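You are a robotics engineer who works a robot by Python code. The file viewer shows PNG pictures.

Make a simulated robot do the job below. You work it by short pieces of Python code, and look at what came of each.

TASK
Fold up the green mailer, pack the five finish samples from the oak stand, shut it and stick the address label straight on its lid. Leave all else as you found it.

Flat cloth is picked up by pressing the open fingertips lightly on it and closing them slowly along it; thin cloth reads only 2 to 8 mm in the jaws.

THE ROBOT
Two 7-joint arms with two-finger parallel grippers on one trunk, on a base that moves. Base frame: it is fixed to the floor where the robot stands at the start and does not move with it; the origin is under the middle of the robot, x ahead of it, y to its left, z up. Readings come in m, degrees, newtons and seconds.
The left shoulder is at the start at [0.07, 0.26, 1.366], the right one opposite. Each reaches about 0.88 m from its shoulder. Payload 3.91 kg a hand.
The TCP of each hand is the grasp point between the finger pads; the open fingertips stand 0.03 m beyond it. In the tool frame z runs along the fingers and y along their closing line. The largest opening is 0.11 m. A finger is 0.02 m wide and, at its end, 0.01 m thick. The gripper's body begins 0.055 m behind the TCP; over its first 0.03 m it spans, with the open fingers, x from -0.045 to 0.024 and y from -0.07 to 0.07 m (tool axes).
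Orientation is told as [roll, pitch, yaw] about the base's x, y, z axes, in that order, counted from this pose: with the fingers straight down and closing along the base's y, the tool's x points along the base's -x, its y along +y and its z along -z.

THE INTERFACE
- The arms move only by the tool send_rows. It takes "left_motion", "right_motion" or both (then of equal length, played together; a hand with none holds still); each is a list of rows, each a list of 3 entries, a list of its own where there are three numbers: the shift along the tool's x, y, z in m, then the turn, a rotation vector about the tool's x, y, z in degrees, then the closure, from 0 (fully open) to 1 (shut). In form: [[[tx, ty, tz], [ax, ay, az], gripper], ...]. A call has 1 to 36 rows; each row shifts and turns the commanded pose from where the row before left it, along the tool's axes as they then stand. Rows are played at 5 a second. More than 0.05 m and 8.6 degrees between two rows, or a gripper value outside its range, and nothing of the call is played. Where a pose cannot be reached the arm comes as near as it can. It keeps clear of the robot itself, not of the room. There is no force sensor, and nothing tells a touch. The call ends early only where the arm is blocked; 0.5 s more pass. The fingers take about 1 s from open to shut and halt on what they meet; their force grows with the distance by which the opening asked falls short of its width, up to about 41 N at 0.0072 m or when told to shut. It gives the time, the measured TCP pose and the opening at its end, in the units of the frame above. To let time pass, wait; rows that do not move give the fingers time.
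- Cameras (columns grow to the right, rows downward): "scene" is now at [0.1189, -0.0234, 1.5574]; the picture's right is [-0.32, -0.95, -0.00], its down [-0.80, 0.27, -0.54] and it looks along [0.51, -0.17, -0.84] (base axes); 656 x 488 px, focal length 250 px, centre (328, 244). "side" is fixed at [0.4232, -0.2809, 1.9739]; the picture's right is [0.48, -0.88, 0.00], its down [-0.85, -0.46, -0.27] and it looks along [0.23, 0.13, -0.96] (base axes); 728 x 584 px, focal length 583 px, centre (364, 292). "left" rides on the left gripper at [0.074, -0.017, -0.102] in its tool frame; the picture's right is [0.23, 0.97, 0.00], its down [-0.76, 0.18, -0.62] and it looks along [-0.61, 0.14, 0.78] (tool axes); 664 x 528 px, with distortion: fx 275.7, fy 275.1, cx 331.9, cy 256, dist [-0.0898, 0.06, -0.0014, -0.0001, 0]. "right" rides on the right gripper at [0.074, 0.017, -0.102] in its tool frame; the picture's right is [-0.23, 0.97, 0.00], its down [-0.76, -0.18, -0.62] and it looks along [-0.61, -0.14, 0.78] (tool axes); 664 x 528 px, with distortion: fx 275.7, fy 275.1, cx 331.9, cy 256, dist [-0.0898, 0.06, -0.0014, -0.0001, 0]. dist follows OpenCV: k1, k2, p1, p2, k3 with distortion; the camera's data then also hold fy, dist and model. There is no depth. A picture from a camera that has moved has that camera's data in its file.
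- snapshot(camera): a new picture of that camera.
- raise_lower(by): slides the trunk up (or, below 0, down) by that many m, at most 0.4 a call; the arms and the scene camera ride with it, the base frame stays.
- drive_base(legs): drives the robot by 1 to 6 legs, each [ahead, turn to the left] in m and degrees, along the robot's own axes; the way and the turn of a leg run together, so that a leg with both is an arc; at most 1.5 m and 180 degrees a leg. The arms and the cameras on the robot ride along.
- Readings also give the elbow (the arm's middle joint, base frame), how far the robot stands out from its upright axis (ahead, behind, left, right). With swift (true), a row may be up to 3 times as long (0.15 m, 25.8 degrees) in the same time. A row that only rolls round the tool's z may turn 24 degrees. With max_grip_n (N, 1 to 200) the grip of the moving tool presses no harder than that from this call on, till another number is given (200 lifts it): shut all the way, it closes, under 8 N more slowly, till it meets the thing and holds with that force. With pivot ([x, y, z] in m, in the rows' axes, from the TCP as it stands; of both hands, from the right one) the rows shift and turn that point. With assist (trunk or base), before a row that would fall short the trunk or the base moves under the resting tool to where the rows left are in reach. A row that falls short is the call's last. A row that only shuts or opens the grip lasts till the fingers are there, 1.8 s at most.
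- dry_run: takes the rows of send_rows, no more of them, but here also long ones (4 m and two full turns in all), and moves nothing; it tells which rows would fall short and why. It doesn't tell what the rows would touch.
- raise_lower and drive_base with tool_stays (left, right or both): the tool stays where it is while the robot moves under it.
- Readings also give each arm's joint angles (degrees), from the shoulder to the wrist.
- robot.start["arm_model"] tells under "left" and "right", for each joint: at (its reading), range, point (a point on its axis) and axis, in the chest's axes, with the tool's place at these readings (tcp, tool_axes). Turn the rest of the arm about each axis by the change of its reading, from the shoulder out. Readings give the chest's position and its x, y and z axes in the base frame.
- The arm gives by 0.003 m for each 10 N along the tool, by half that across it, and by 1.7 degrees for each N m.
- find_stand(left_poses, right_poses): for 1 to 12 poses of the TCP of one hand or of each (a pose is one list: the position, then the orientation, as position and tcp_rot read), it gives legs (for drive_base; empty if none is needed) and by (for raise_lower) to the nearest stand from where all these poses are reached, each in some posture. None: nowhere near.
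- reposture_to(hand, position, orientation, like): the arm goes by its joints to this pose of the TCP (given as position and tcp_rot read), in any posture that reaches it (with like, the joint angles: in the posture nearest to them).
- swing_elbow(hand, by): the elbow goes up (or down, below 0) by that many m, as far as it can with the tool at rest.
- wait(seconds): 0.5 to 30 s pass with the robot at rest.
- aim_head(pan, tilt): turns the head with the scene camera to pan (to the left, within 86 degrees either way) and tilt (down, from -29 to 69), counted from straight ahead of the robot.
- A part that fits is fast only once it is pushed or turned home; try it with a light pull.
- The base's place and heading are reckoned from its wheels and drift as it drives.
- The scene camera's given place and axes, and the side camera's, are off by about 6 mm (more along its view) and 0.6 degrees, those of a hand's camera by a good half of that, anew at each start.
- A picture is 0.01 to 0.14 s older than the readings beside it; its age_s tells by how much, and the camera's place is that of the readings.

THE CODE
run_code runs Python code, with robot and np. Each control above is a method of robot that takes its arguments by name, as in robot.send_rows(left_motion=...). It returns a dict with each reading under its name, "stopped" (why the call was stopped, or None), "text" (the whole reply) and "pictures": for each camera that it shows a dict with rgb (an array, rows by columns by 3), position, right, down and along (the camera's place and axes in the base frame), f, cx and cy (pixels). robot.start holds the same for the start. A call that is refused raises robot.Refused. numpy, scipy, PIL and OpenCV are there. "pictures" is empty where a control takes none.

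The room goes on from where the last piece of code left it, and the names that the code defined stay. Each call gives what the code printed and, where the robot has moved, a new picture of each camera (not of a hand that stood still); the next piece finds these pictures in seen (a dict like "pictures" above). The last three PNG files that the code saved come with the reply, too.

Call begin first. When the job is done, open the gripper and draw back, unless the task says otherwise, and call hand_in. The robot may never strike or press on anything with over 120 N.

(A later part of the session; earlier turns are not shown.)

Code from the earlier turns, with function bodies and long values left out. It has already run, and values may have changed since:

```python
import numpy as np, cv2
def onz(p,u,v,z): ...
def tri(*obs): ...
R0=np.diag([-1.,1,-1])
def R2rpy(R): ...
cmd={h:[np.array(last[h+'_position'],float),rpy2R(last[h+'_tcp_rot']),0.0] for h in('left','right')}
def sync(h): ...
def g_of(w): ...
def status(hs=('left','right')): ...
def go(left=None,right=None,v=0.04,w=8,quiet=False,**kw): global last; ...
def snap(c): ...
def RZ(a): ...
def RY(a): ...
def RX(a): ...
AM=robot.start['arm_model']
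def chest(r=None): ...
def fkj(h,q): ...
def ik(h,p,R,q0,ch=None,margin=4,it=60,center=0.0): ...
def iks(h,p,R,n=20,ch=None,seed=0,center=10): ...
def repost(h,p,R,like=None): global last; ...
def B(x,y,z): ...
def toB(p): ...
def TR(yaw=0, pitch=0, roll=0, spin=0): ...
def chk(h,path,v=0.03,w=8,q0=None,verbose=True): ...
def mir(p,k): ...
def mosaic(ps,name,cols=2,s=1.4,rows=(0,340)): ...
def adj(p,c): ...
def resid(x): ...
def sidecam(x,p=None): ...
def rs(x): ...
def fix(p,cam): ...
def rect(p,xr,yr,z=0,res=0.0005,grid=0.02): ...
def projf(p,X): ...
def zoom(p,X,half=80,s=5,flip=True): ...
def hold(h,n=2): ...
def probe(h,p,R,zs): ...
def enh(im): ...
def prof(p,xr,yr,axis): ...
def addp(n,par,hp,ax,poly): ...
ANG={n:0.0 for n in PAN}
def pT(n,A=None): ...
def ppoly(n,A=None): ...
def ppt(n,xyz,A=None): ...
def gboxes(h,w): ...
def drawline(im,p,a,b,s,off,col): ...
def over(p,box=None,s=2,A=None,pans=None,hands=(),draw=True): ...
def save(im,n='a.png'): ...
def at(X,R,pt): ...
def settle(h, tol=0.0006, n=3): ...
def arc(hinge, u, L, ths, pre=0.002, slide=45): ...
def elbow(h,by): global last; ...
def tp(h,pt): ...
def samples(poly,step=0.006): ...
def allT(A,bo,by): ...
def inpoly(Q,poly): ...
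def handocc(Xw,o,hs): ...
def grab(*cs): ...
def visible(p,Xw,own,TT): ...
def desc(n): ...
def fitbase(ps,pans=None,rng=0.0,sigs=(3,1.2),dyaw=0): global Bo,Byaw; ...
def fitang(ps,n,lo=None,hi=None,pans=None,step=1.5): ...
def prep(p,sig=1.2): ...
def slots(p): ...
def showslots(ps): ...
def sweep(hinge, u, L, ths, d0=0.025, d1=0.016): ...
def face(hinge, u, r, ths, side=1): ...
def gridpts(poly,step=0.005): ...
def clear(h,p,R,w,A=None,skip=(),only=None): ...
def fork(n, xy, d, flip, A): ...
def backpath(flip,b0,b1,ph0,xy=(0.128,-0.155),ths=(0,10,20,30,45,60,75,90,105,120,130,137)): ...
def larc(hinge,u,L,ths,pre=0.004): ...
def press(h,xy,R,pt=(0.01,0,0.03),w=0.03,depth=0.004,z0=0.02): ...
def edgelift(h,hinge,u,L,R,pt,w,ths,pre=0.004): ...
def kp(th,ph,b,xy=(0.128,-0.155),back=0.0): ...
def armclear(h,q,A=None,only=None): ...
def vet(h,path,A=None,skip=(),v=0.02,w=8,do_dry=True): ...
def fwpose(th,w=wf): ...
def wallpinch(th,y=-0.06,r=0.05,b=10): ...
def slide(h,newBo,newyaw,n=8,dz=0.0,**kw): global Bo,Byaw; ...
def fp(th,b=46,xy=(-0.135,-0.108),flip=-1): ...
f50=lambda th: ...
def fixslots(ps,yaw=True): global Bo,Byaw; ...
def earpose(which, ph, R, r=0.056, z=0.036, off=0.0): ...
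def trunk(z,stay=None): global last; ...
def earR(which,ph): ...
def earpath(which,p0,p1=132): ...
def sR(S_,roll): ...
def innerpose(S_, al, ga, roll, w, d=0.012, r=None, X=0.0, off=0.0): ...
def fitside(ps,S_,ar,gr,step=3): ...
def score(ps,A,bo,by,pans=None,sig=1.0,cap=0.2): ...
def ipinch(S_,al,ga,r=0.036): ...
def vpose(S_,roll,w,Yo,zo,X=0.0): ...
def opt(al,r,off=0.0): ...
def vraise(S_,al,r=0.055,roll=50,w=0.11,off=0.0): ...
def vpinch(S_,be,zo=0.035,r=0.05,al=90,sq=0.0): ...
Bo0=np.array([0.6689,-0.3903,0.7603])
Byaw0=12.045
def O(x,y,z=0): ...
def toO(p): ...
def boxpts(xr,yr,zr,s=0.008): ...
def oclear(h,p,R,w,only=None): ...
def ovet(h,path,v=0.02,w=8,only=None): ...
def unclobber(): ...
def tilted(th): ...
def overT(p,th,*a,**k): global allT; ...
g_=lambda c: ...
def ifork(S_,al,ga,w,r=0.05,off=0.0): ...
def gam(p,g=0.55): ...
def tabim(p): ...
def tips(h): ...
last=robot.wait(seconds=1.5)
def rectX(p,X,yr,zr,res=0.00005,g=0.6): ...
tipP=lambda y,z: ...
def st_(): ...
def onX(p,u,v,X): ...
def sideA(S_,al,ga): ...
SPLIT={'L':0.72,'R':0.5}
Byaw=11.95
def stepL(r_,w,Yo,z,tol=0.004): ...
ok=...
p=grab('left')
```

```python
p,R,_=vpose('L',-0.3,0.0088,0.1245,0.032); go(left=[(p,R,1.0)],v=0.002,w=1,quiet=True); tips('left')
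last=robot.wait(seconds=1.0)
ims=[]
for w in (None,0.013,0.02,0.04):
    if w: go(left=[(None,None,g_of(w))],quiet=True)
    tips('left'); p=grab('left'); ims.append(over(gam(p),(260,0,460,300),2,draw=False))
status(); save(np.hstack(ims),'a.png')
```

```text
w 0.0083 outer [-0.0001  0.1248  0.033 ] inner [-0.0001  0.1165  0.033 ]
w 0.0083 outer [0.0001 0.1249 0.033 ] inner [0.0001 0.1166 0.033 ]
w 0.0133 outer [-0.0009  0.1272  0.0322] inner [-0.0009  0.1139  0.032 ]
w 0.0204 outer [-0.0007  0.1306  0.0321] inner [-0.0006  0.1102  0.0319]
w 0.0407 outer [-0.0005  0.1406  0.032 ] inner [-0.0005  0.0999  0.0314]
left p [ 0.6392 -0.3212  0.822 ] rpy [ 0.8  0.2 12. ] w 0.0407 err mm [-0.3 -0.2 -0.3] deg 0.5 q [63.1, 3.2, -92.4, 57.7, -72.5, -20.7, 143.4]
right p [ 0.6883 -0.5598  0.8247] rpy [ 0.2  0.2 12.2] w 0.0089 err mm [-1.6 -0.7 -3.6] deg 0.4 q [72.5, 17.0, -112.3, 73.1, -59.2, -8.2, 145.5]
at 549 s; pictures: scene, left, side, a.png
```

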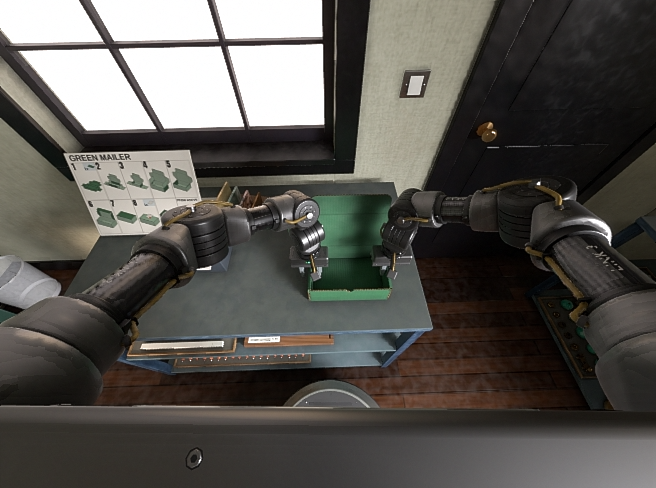

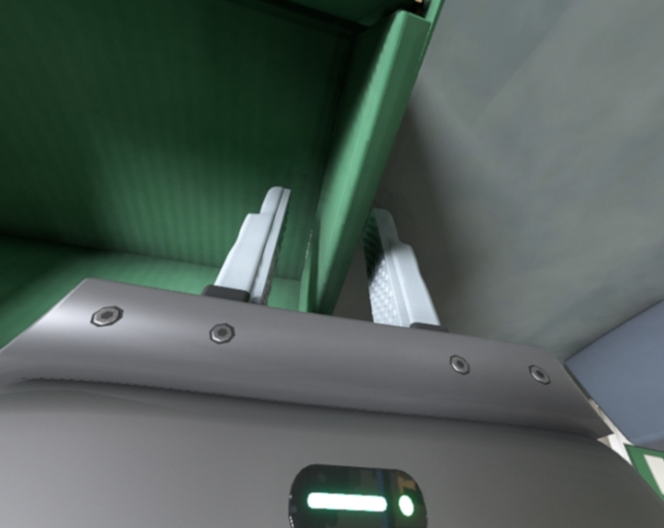

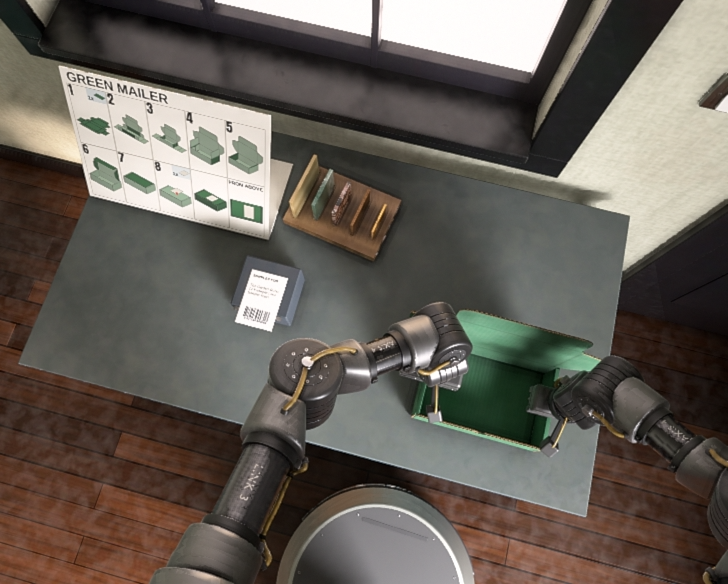

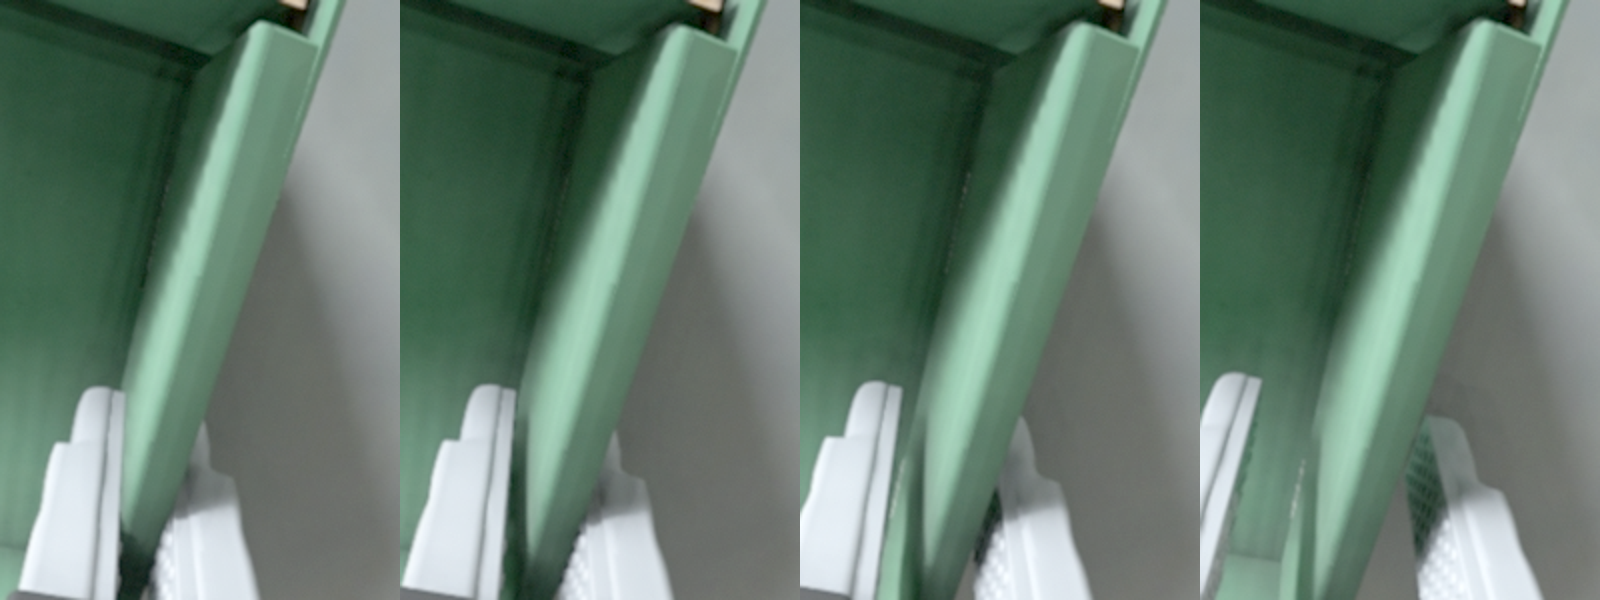

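```python
SPLIT['L']=0.5; ANG.update(sideA('L',90,180))
go(right=[(None,None,g_of(0.04))],quiet=True)
go(left=[(cmd['left'][0]+[0,0,0.08],None)],right=[(cmd['right'][0]+[0,0,0.08],None)],v=0.025,quiet=True)
go(left=[(B(-0.03,0.15,0.17),TR(roll=-15,pitch=15),1.0)],right=[(B(-0.03,-0.15,0.17),TR(roll=15,pitch=15),1.0)],v=0.025)
sync('left');sync('right'); cmd['left'][2]=cmd['right'][2]=1.0
ps=grab('left','right','side'); fitbase(ps,['F','K','lid','tuck','dR','dL','oR','rR','iR','oL','rL','iL'])
save(over(gam(ps[2]),(380,290,640,480),4),'b.png')
def endpose(h,Y=0.122,X=-0.15,z=0.115):
    g=1 if h=='left' else -1; R=TR(yaw=-35*g,pitch=55); return B(X,g*Y,z)-R@np.array([0.074,-0.017*g,-0.102]),R
ims=[]
for h,g in (('left',1),('right',-1)):
    p,R=endpose(h); home=cmd[h][:2]; L=[(p+[0,0,0.04],TR(yaw=-35*g,pitch=33),1.0),(p,R)]
    if vet(h,L):
        go(**{h:L},v=0.03,quiet=True); pE=grab(h); ims.append(rectX(pE,-0.078,sorted((g*0.108,g*0.136)),(0.066,0.092),res=0.00004))
        go(**{h:[L[0],tuple(home)]},v=0.03,quiet=True)
save(np.hstack(ims),'a.png')
```

```text
left p [ 0.6043 -0.2989  0.9295] rpy [-14.9 -15.2  11.7] w 0.0 err mm [ 0.3 -1.1 -0.8] deg 0.3 q [70.4, 25.7, -94.0, 105.4, -62.2, -31.0, 159.2]
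right p [ 0.6662 -0.594   0.926 ] rpy [ 15.2 -14.8  11.9] w 0.0 err mm [ 0.1 -2.7 -4.3] deg 0.3 q [76.7, 41.1, -105.3, 107.9, -48.2, -21.8, 144.6]
base moved mm [-0.9 -0.5] deg 0.1 -> [ 0.6636 -0.439   0.7603] 12.05
left n 8 ik 0.0 [  53.   22. -114.  102.   25.  -52.   66.] clear (40.2, 'F', 'fing-', 7) arm (104, 'oL', 'j6', 7)
every row is in reach
right n 8 ik 0.0 [ 43.  40. -97. 107.  15. -37.  58.] clear (40.2, 'F', 'fing+', 7) arm (104, 'oR', 'j6', 7)
every row is in reach
at 560 s; pictures: scene, right, left, side, b.png, a.png
```

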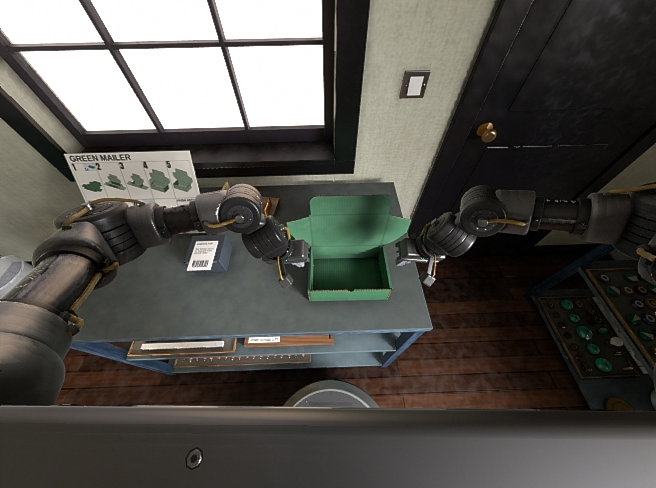

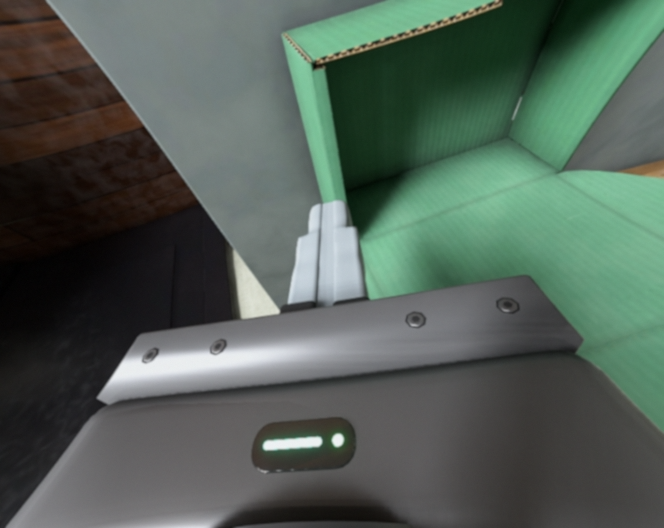

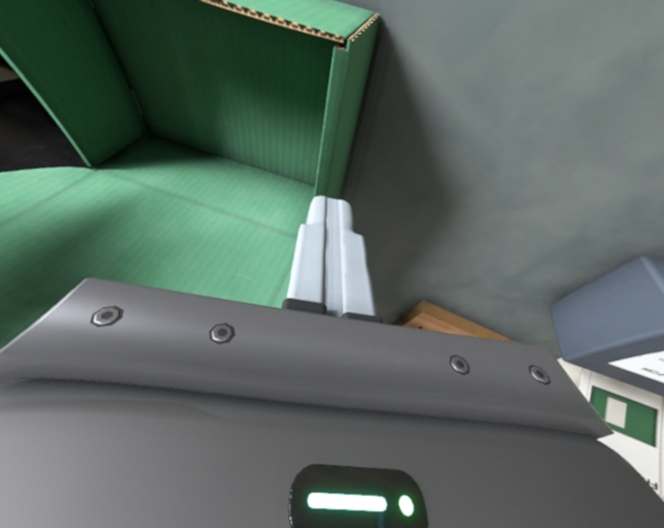

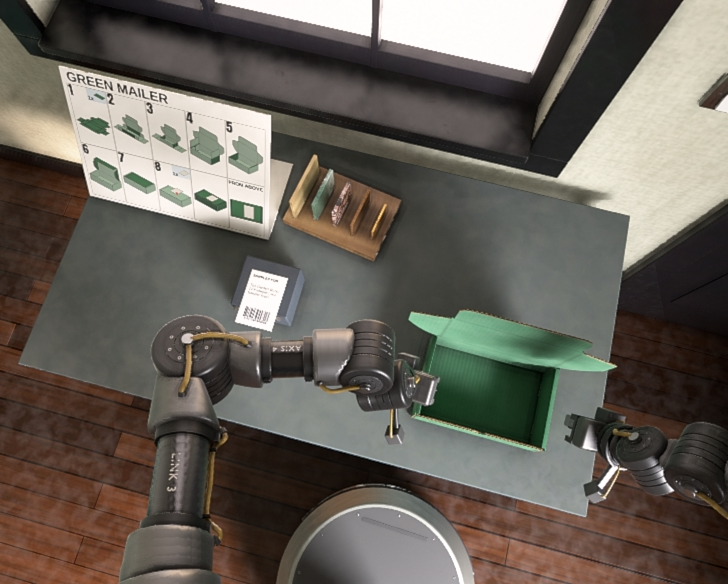

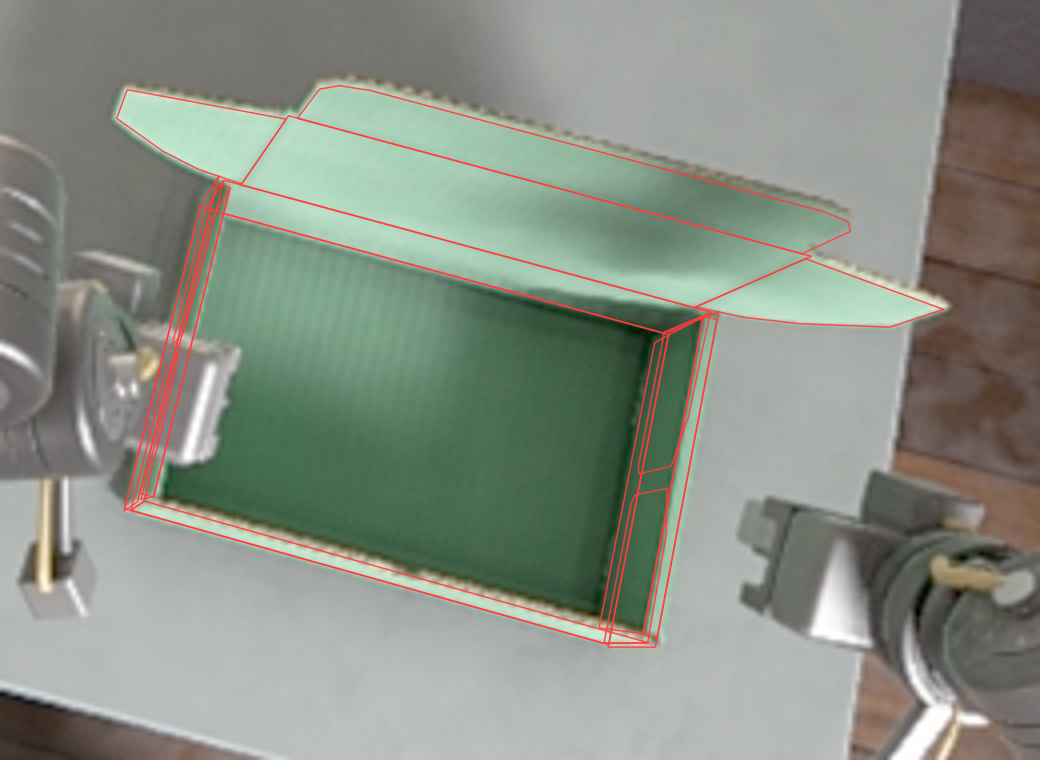

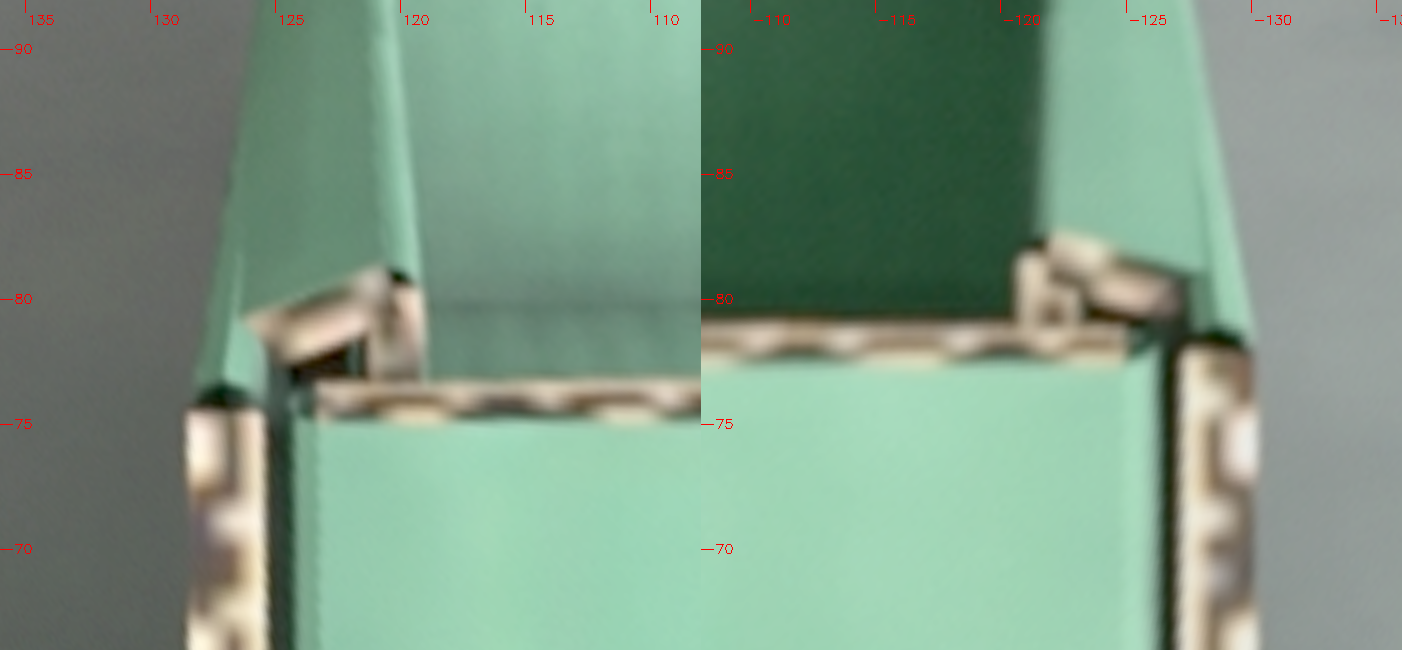

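```python
ims=[]; PW={}
for h,g in (('left',1),('right',-1)):
    R=TR(yaw=-10*g,pitch=12); p=B(-0.07,g*0.085,0.17)-R@np.array([0.074,-0.017*g,-0.102]); home=cmd[h][:2]
    L=[(p+[0,0,0.06],R,g_of(0.0)),(p,R)]
    print(toB(p+R@[0,0,0.03]))
    if vet(h,L):
        go(**{h:L},v=0.03,quiet=True); pE=grab(h); PW[h]=pE; ims.append(rectX(pE,0.077,sorted((g*0.09,g*0.14)),(-0.01,0.092),res=0.00012,g=0.5))
        go(**{h:[L[0],tuple(home)]},v=0.03,quiet=True)
save(np.hstack(ims),'a.png'); save(np.hstack([over(gam(PW[h],0.5),(130,0,530,330),2,draw=False) for h in PW]),'b.png')
```

```text
[0.0313 0.0844 0.0563]
left n 8 ik 0.0 [ 64.   4. -93.  66. -66. -31. 138.] clear (16.3, 'iL', 'fing+', 7) arm (24, 'tuck', 'j5', 7)
every row is in reach
[ 0.0313 -0.0844  0.0563]
right n 8 ik 0.0 [ 68.  19. -98.  79. -62. -26. 133.] clear (16.3, 'iR', 'fing-', 7) arm (30, 'tuck', 'j5', 7)
every row is in reach
at 566 s; pictures: scene, side, a.png, b.png
```

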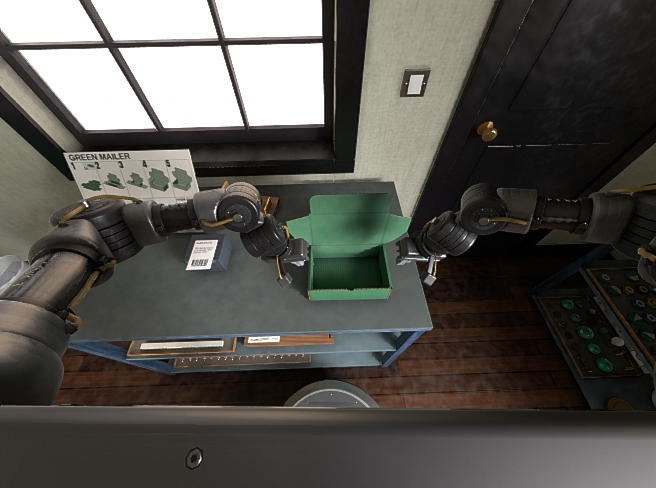

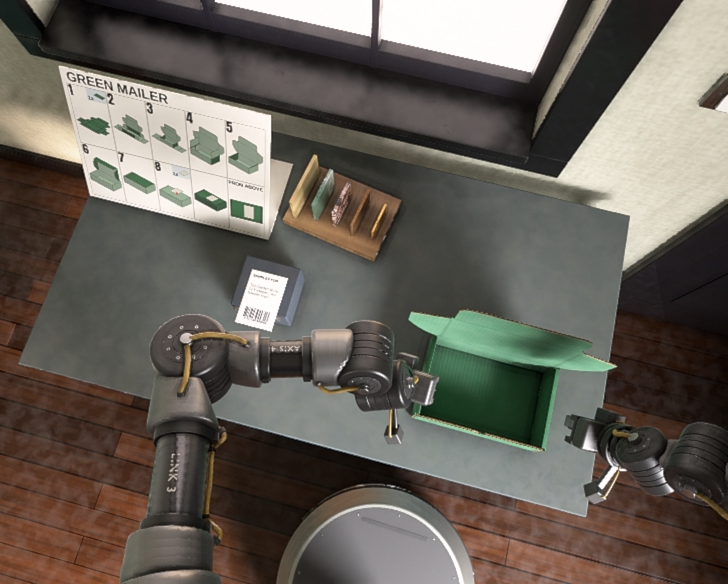

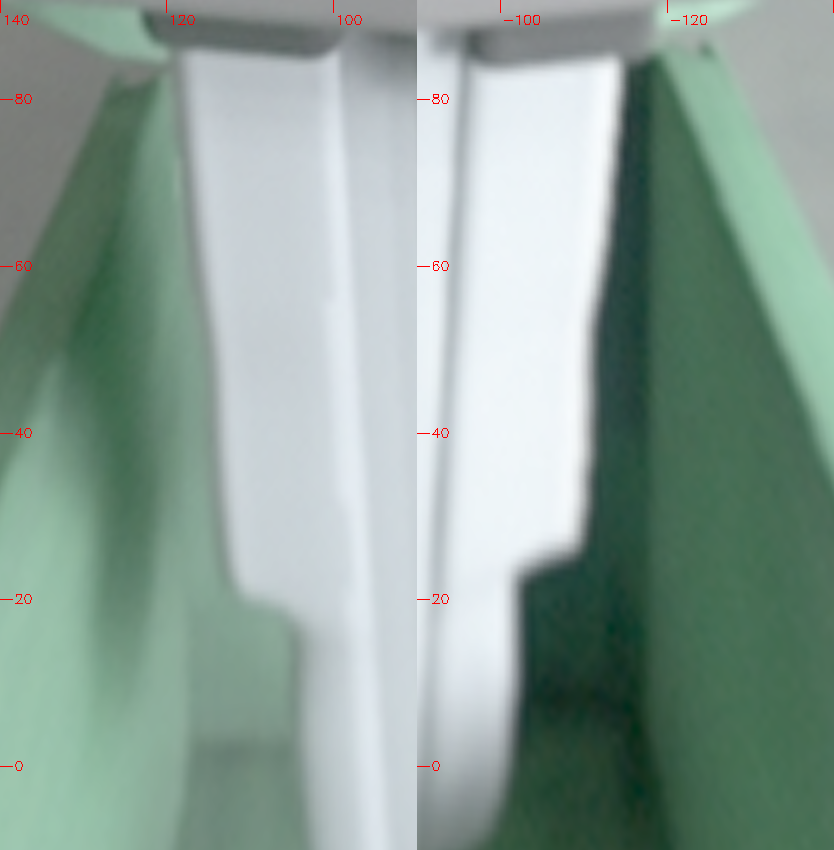

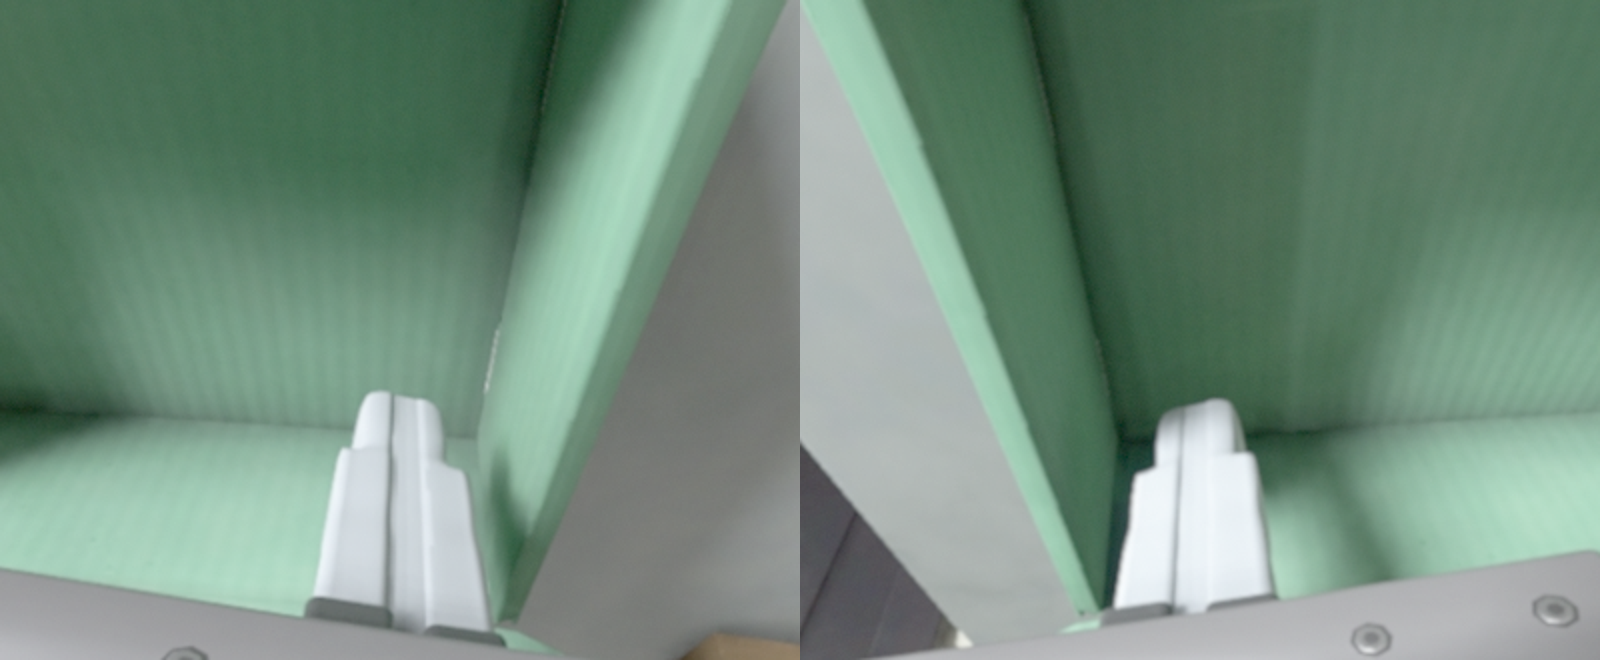

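```python
def OR(yaw=0,pitch=0,roll=0,spin=0): return RZ(Byaw0-Byaw)@TR(yaw,pitch,roll,spin)
def campose(h,c,R): return np.array(c)-R@np.array([0.074,-0.017 if h=='left' else 0.017,-0.102]),R
print(toO(last['chest position']),last['trunk travel left (down, up)'],{k:last[k] for k in last if 'base' in k or 'stand' in k})
v1=campose('left',O(0.02,0.30,0.27),OR(yaw=-5,pitch=10))
v2=campose('left',O(0.17,0.12,0.25),OR(yaw=45,pitch=10))
L=[(B(-0.03,0.22,0.2),OR(pitch=12),0.0),v1]
ok=vet('left',L); ovet('left',L)
if ok: go(left=L,v=0.03); pS1=grab('left'); save(over(gam(pS1,0.7),(130,60,530,330),3,draw=False),'a.png')
print(vet('left',[v2])); ovet('left',[v2])
```

```text
[-0.5413  0.0201  0.5723] [-0.842, 0.098] {'stands out': [0.532, 0.284, 0.46, 0.56]}
left n 15 ik 0.0103 [  81.   30. -100.   66.  -65.   -7.  122.] clear (40.3, 'dL', 'fing-', 8) arm (128, 'tuck', 'j6', 0)
every row is in reach
obstacles (51.6, 'stand', 'tip+', 14)
left p [ 0.7106 -0.0643  0.9431] rpy [ 0.1 -9.8  7. ] w 0.1097 err mm [-3.1  0.4  0.4] deg 0.2 q [83.2, 30.3, -104.3, 68.0, -63.2, -4.7, 124.8]
left n 8 ik 0.0449 [  77.   -9. -143.    6.  -55.   35.  168.] clear (54.8, 'dL', 'cam', 4) arm (86, 'tuck', 'j5', 7)
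left hand would fall short: row 7 (row 7: the arm is stretched; short by 0.018 m and 6.0 degrees; the last pose is in reach with the trunk moved by -0.1 m; with assist the robot looks for a place from which the rows are in reach)
False
obstacles (-2.9, 'stand', 'tip+', 7)
at 569 s; pictures: scene, left, side, a.png
```

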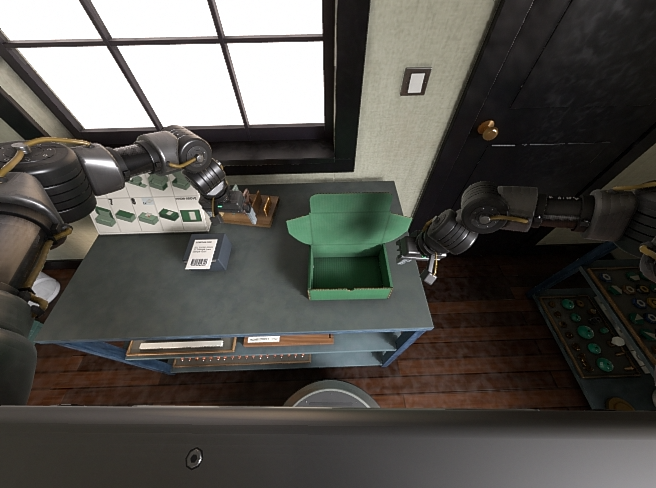

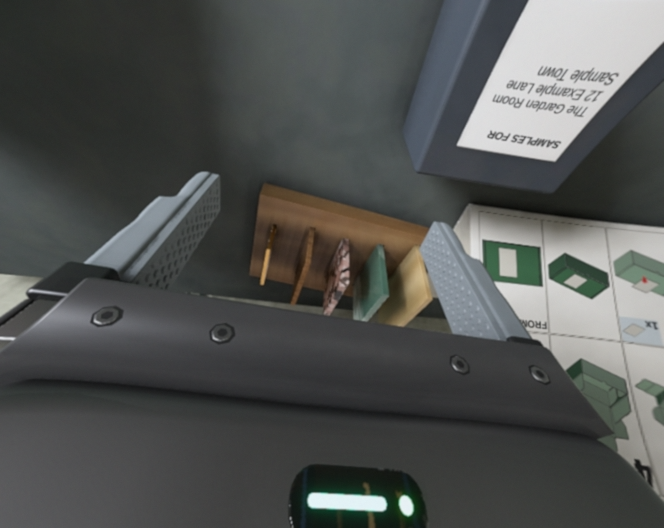

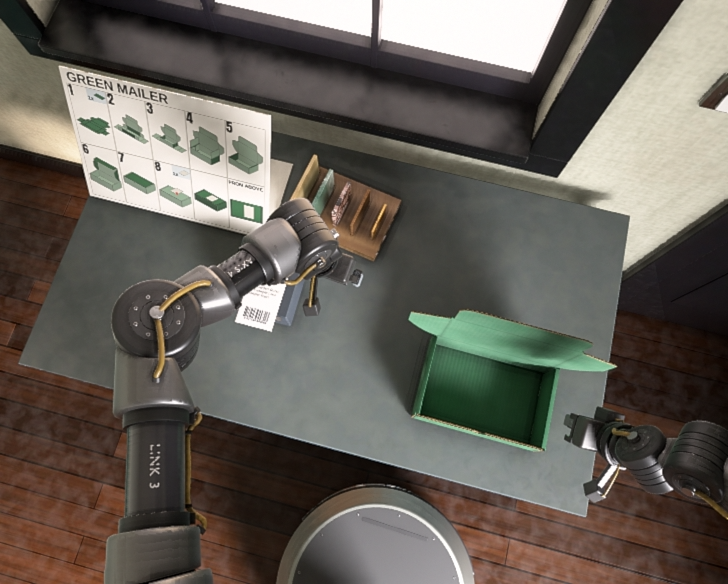

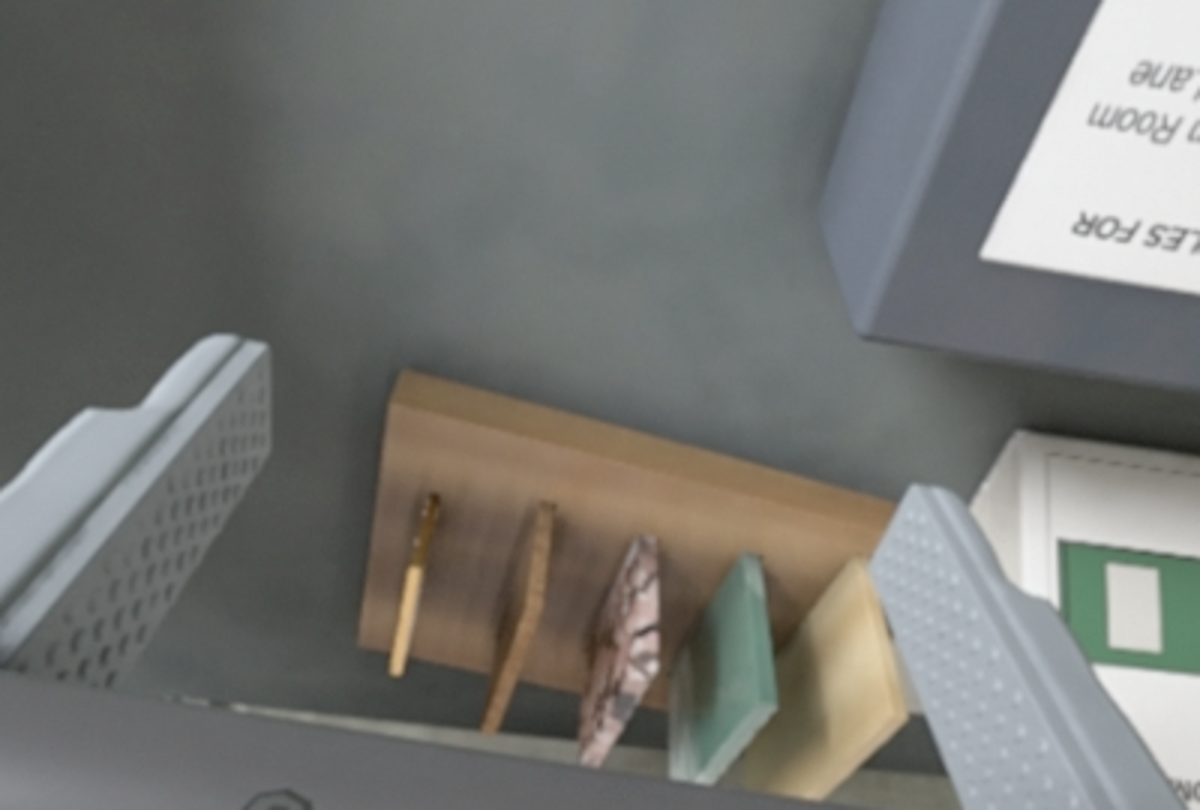

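```python
pSide=ps[2]
Lp=lambda u,v:(pS1,130+u/3,60+v/3); Sp=lambda u,v:(pSide,200+u/3.5,120+v/3.5)
pts={'brass':[((414,567),(604,392)),((396,675),(651,294))],'cork':[((533,605),(531,370)),((490,733),(592,243))],'terr':[((650,672),(468,322)),((592,765),(522,222))],'green':[((765,712),(397,295)),((700,782),(461,172))],'wood':[((897,722),(317,286))]}
for n,l in pts.items():
    for a,b_ in l:
        X,e=tri(Lp(*a),Sp(*b_)); print(n,toO(X),e)
X,e=tri(Lp(392,402),Sp(612,478)); print('stand top corner',toO(X),e)
X,e=tri(Lp(358,643),Sp(706,277)); print('stand top back corner',toO(X),e)
print(toO(onz(pSide,200+403/3.5,120+122/3.5,0.7603+0.105)))
print([np.round(np.linalg.norm(np.diff(fkj('left',np.zeros(7))[2],axis=0),axis=1),3)], AM['left']['range'])
cp,cR=chest()
for dz in (-0.1,-0.2,-0.3):
  for Y in (0.25,0.43):
    res=[]
    for pt_ in (0,10,20,30,40,50):
        R=OR(yaw=-8,pitch=pt_); q,e=ik('left',at(O(0.28,Y,0.06),R,(0,0,0.02)),R,np.array(last['left_joint angles']),ch=(cp+[0,0,dz],cR),it=100); res.append((pt_,round(e*1000),int(q[3])))
    print(dz,Y,res)
save(over(gam(pSide,0.7),(270,140,420,270),7,draw=False),'a.png')
```

```text
brass [0.2492 0.2563 0.062 ] [0.0001, 0.0001]
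brass [0.3186 0.2458 0.0632] [0.0006, 0.0006]
cork [0.2457 0.3012 0.0759] [0.0002, 0.0002]
cork [0.3356 0.2883 0.0762] [0.0007, 0.0007]
terr [0.2603 0.3452 0.0884] [0.001, 0.001]
terr [0.3319 0.3325 0.0884] [0.0016, 0.0016]
green [0.261  0.388  0.0998] [0.0003, 0.0003]
green [0.3589 0.3828 0.0765] [0.0047, 0.0047]
wood [0.2523 0.434  0.1039] [0.0002, 0.0002]
stand top corner [0.2131 0.2401 0.0141] [0.0003, 0.0003]
stand top back corner [0.3571 0.2172 0.0217] [0.0004, 0.0004]
[0.3684 0.4158 0.105 ]
[array([0.072, 0.114, 0.267, 0.234, 0.078, 0.055])] [[-66.0, 170.0], [-23.0, 147.0], [-147.0, 147.0], [2.0, 144.0], [-84.0, 84.0], [-115.0, 115.0], [-172.0, 172.0]]
-0.1 0.25 [(0, 229, 42), (10, 170, 57), (20, 282, 6), (30, 0, 11), (40, 0, 39), (50, 0, 50)]
-0.1 0.43 [(0, 286, 48), (10, 525, 6), (20, 402, 6), (30, 19, 7), (40, 0, 19), (50, 0, 37)]
-0.2 0.25 [(0, 345, 10), (10, 76, 6), (20, 16, 11), (30, 0, 32), (40, 0, 53), (50, 0, 63)]
-0.2 0.43 [(0, 318, 19), (10, 330, 9), (20, 218, 6), (30, 0, 13), (40, 0, 42), (50, 0, 54)]
-0.3 0.25 [(0, 149, 6), (10, 110, 75), (20, 13, 12), (30, 0, 35), (40, 0, 57), (50, 0, 69)]
-0.3 0.43 [(0, 219, 66), (10, 181, 29), (20, 94, 41), (30, 0, 15), (40, 0, 47), (50, 0, 60)]
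at 569 s; pictures: a.png
```

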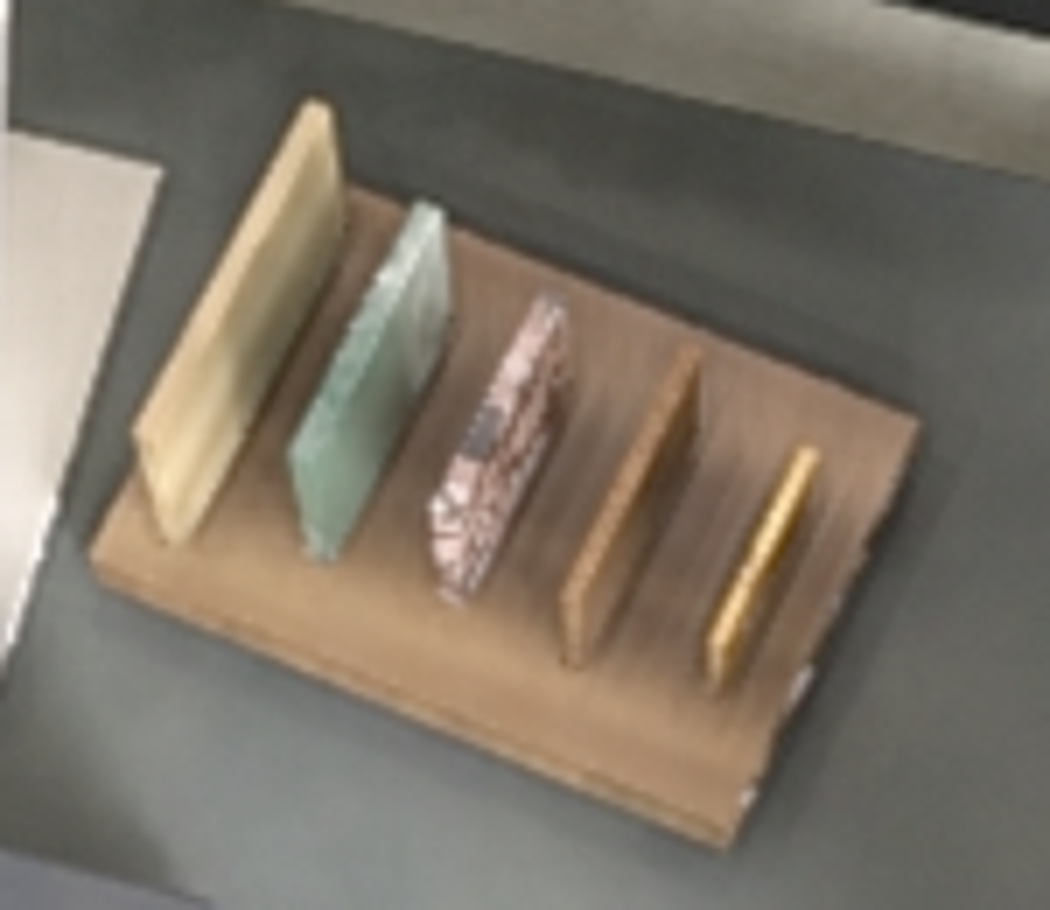

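```python
fR=toO(onz(pSide,268,238,0.7603)); bR=toO(onz(pSide,293,163,0.7603)); fL=toO(onz(pSide,88,195,0.7603)); print(fR,bR,fL, toO(onz(pS1,471,205,0.7603)))
o=toO(pSide['position']); d=toO(onz(pSide,271,114,0.7603))-o; n_=np.cross(bR-fR,[0,0,1]); tR=o+d*((fR-o)@n_)/(d@n_); print('top right',tR)
uu=np.linspace(0,1,40); vv_=np.linspace(0,1,45); ex=fL-fR
sheet=np.vstack([np.array([a0+(tR-a0)*u+ex*v for u in uu for v in vv_]) for a0 in(fR,bR)])
OBS={'disp':boxpts((-0.012,0.145),(0.37,0.50),(0,0.088)),'sheet':sheet@RZ(Byaw0).T+Bo0}
SY=-8.5
PL={'brass':dict(c=(0.284,0.251),L=0.070,top=0.0625,t=0.005),'cork':dict(c=(0.2907,0.2948),L=0.091,top=0.076,t=0.006),'terr':dict(c=(0.297,0.3388),L=0.076,top=0.088,t=0.010),'green':dict(c=(0.303,0.3825),L=0.082,top=0.099,t=0.010),'wood':dict(c=(0.310,0.4255),L=0.118,top=0.104,t=0.009)}
def SP(n,x,y,z): return O(*PL[n]['c'],0)+RZ(Byaw0+SY)@np.array([x,y,z])
def plpts(n,z0=0.006):
    P=PL[n]; return np.array([SP(n,x,y,z) for x in np.linspace(-P['L']/2,P['L']/2,16) for y in(-P['t']/2,P['t']/2) for z in np.linspace(z0,P['top'],14)])
for n in PL: OBS[n]=plpts(n)
OBS['block']=np.array([SP('terr',x,y,0.02) for x in np.linspace(-0.074,0.074,20) for y in np.linspace(-0.112,0.112,30)])
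def drawplates(im,p,s,off,names=None):
    for n in names or PL:
        P=PL[n]
        for y in(-P['t']/2,P['t']/2):
            Q=[SP(n,x*P['L']/2,y,z) for x,z in((-1,0.019),(-1,P['top']),(1,P['top']),(1,0.019))]
            for i in range(3): drawline(im,p,Q[i],Q[i+1],s,np.array(off),(0,80,255))
    return im
save(drawplates(over(gam(pSide,0.7),(270,140,420,270),7,draw=False),pSide,7,(270,140)),'a.png')
save(drawplates(over(gam(pS1,0.7),(230,170,460,340),5,draw=False),pS1,5,(230,170)),'b.png')
def pickpose(n,pitch=40,x=None,depth=0.024):
    R=OR(yaw=SY,pitch=pitch); x=0.008 if x is None else x
    return at(SP(n,x,0,PL[n]['top']-depth),R,(0,0,0.03)),R
for n,x in (('wood',-0.033),('green',None),('terr',None),('cork',None),('brass',None)):
    p,R=pickpose(n,x=x); others=[k for k in OBS if k!=n and (k not in PL or list(PL).index(k)<list(PL).index(n))]
    q,e=ik('left',p,R,np.array(last['left_joint angles']),ch=(cp+[0,0,-0.2],cR),it=100,center=2); print(n,oclear('left',p,R,0.028,others)[:4],np.round(q),round(e,4))
```

```text
[0.1962 0.4819 0.    ] [0.3871 0.4831 0.    ] [ 0.1854  0.9069 -0.    ] [0.1964 0.4838 0.    ]
top right [0.3481 0.4829 0.2628]
wood [(11.8, 'green', 'fing-'), (15.6, 'green', 'tip-'), (18.9, 'sheet', 'fing+'), (26.0, 'sheet', 'tip+')] [ 83.  37. -88.  47. -44.  -3.  90.] 0.0
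green [(10.1, 'terr', 'fing-'), (16.1, 'terr', 'tip-'), (24.6, 'disp', 'cam'), (30.1, 'sheet', 'body')] [ 84.  26. -91.  32. -43.   1.  89.] 0.0
terr [(12.8, 'cork', 'fing-'), (18.1, 'disp', 'cam'), (18.4, 'cork', 'tip-'), (37.7, 'block', 'tip+')] [ 82.  26. -88.  40. -43.  -7.  93.] 0.0
cork [(13.2, 'brass', 'fing-'), (18.8, 'brass', 'tip-'), (25.8, 'block', 'tip+'), (25.8, 'block', 'tip-')] [ 80.  24. -87.  45. -43. -13.  97.] 0.0
brass [(12.6, 'block', 'tip+'), (12.6, 'block', 'tip-'), (32.2, 'block', 'fing+'), (32.2, 'block', 'fing-')] [ 79.  21. -86.  47. -43. -17.  99.] 0.0
at 569 s; pictures: a.png, b.png
```

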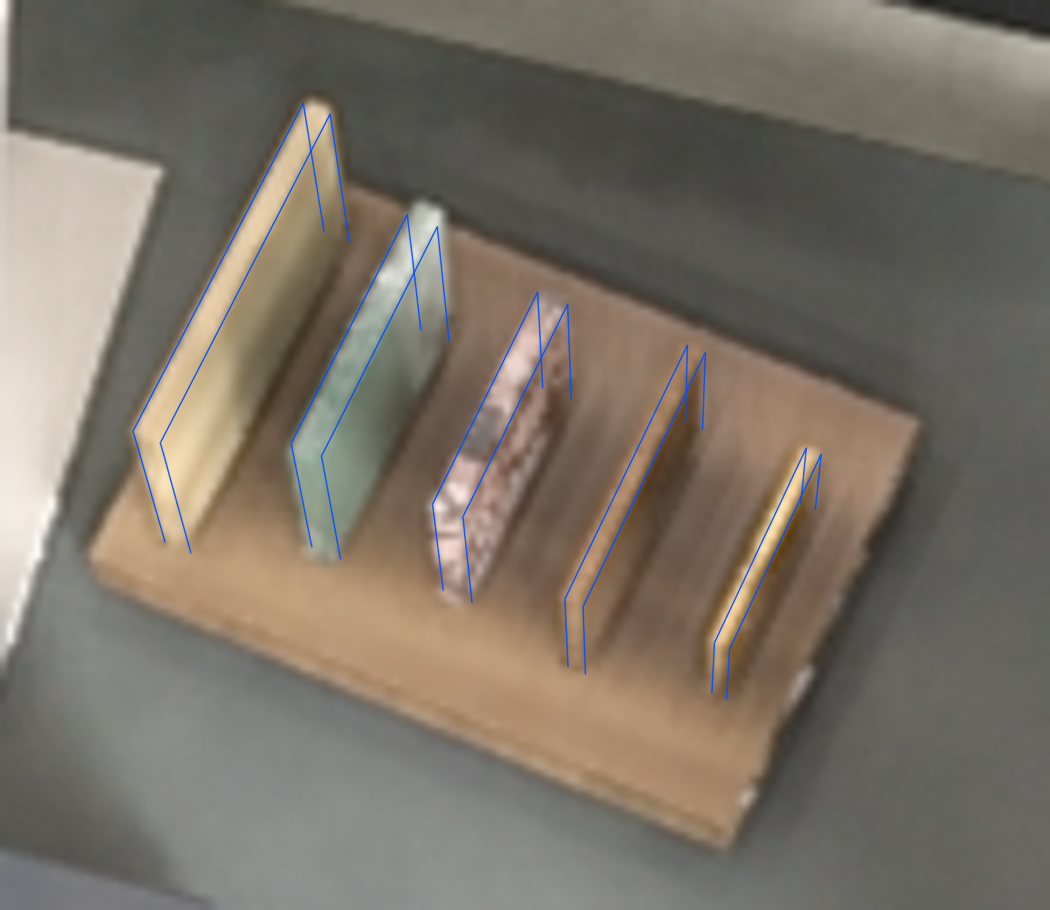

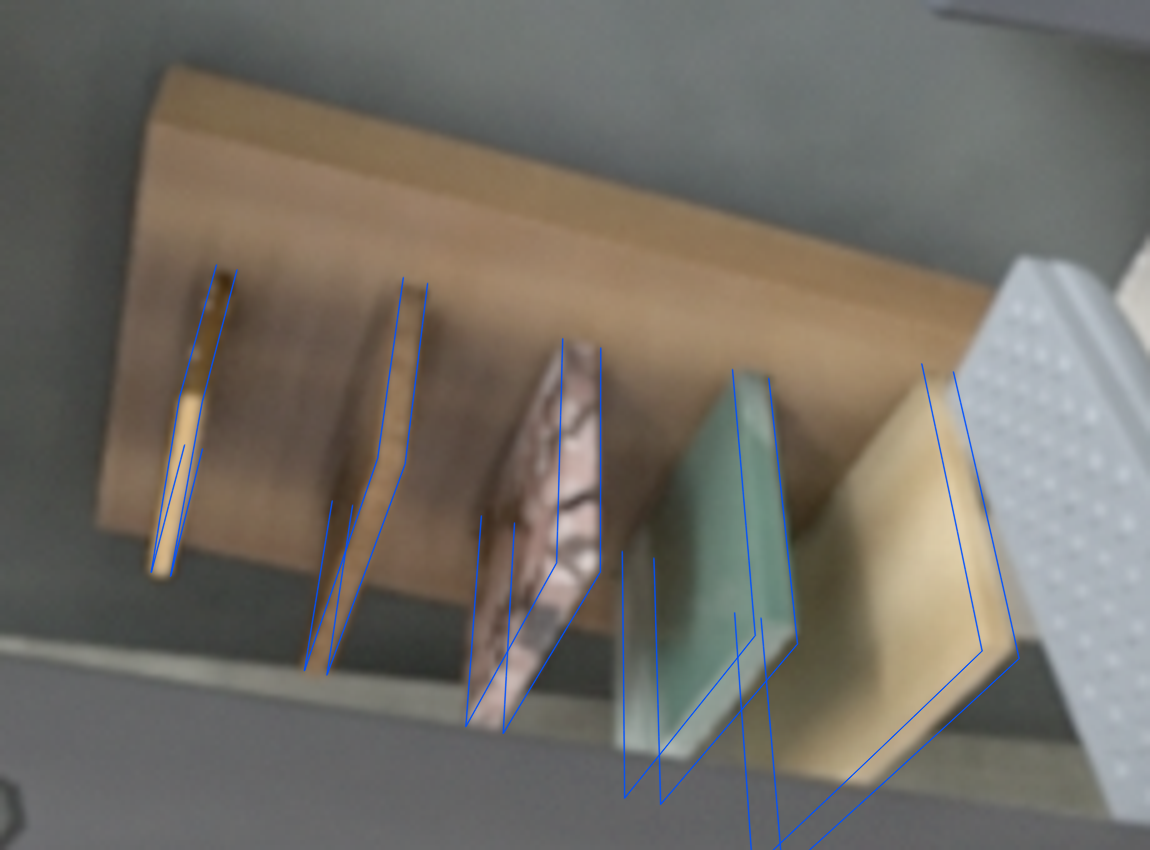

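```python
PL['green'].update(c=(0.306,0.382),L=0.088); OBS['green']=plpts('green')
for n in PL: PL[n]['z0']=0.006
def plate_in_stand(n):
    P=PL[n]; return SP(n,0,0,(P['top']+P['z0'])/2),RZ(Byaw0+SY)
def rel(p,R,c,Rp): return R.T@(c-p),R.T@Rp          # plate in the tool frame
def tool_for(c,Rp,r): R=Rp@r[1].T; return c-R@r[0],R # tool pose that puts the plate at c,Rp
def edge_grasp(n,c,Rp,over_=0.003,shift=(0,0),pitch=8):
    sp=0 if n=='wood' else 90
    R=Rp@RX(90)@RZ(sp)@RY(-pitch)@R0
    return at(c+Rp@np.array([shift[0],PL[n]['t']/2+over_,shift[1]]),R,(0.007,0,0.03)),R
def flat_R(n): return RZ(Byaw+(0 if n=='wood' else -90))@RX(-90)
HC=lambda:B(-0.045,0.0,0.19); HR=lambda:RZ(Byaw)@RX(-45)
qL=np.array([60,30,-95,85,-40,-20,130.]); qR=np.array([70,25,-105,80,-45,0,120.])
for n,x in (('wood',-0.033),('green',None)):
    r=rel(*pickpose(n,x=x),*plate_in_stand(n)); pl_,Rl_=tool_for(HC(),HR(),r); pr_,Rr_=edge_grasp(n,HC(),HR())
    r2=rel(pr_,Rr_,HC(),HR()); pp_,Rq_=tool_for(B(0.008,0,0.01),flat_R(n),r2)
    print(n,R2rpy(Rq_),toB(pp_),clear('left',pl_,Rl_,0.03)[:2],clear('right',pr_,Rr_,0.11)[:2],clear('right',pp_,Rq_,0.11)[:3])
    for dz in (0,-0.1,-0.15,-0.2):
        ch=(cp+[0,0,dz],cR); o_=[]
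        for h,(p,R),q0 in (('left',(pl_,Rl_),qL),('right',(pr_,Rr_),qR),('right',(pp_+[0,0,0.12],Rq_),qR),('right',(pp_,Rq_),qR)):
            q,e=ik(h,p,R,q0,ch=ch,it=100,center=2); o_.append((np.round(q).astype(int).tolist(),round(e*1000)))
        print(dz,o_)
```

```text
wood [ 0.     -8.     12.0487] [0.0108 0.     0.0332] [(105.4, 'F', 'tip+'), (117.3, 'F', 'fing+')] [(66.9, 'F', 'tip-'), (78.2, 'F', 'fing-')] [(0.1, 'base', 'tip+'), (0.1, 'base', 'tip-'), (2.1, 'table', 'tip+')]
0 [([36, 23, -87, 123, 25, -66, 92], 0), ([57, 37, -76, 106, -46, -9, 143], 0), ([76, 6, -99, 78, -74, -19, 160], 0), ([56, 4, -84, 57, -66, -35, 132], 0)]
-0.1 [([102, 3, -143, 135, 22, -75, 168], 12), ([70, 39, -75, 115, -52, -6, 159], 0), ([88, 8, -98, 88, -80, -9, 168], 3), ([73, 6, -96, 75, -74, -22, 156], 0)]
-0.15 [([108, 4, -143, 139, 25, -75, 168], 23), ([77, 39, -75, 118, -55, -3, 166], 0), ([95, 8, -99, 89, -80, -1, 168], 10), ([81, 7, -101, 83, -75, -15, 164], 0)]
-0.2 [([114, 5, -143, 140, 28, -72, 168], 39), ([67, 32, -46, 117, -80, -2, 168], 3), ([102, 8, -100, 90, -80, 6, 168], 14), ([86, 7, -99, 87, -79, -11, 168], 0)]
green [-0.     -8.     12.0487] [0.0108 0.     0.0327] [(109.4, 'lid', 'tip+'), (109.4, 'lid', 'tip-')] [(55.1, 'lid', 'fing-'), (55.1, 'tuck', 'fing-')] [(-0.4, 'base', 'tip+'), (-0.4, 'base', 'tip-'), (1.6, 'table', 'tip+')]
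0 [([38, 23, -79, 118, 2, -62, 109], 0), ([66, 38, -93, 100, -32, 10, 54], 0), ([76, 6, -98, 78, -74, -19, 160], 0), ([56, 4, -84, 57, -66, -35, 132], 0)]
-0.1 [([42, 11, -49, 127, -80, -69, 168], 5), ([77, 41, -90, 110, -37, 10, 66], 0), ([88, 8, -98, 88, -80, -9, 168], 3), ([72, 6, -96, 75, -74, -22, 156], 0)]
-0.15 [([45, 12, -46, 129, -80, -65, 168], 26), ([82, 42, -88, 113, -39, 12, 72], 0), ([95, 8, -99, 89, -80, -2, 168], 10), ([81, 7, -101, 82, -75, -15, 164], 0)]
-0.2 [([49, 12, -43, 131, -80, -60, 168], 46), ([88, 42, -86, 115, -41, 15, 78], 0), ([102, 8, -100, 90, -80, 6, 168], 14), ([86, 7, -99, 87, -79, -11, 168], 0)]
at 569 s; pictures: none, as the robot has not moved
```

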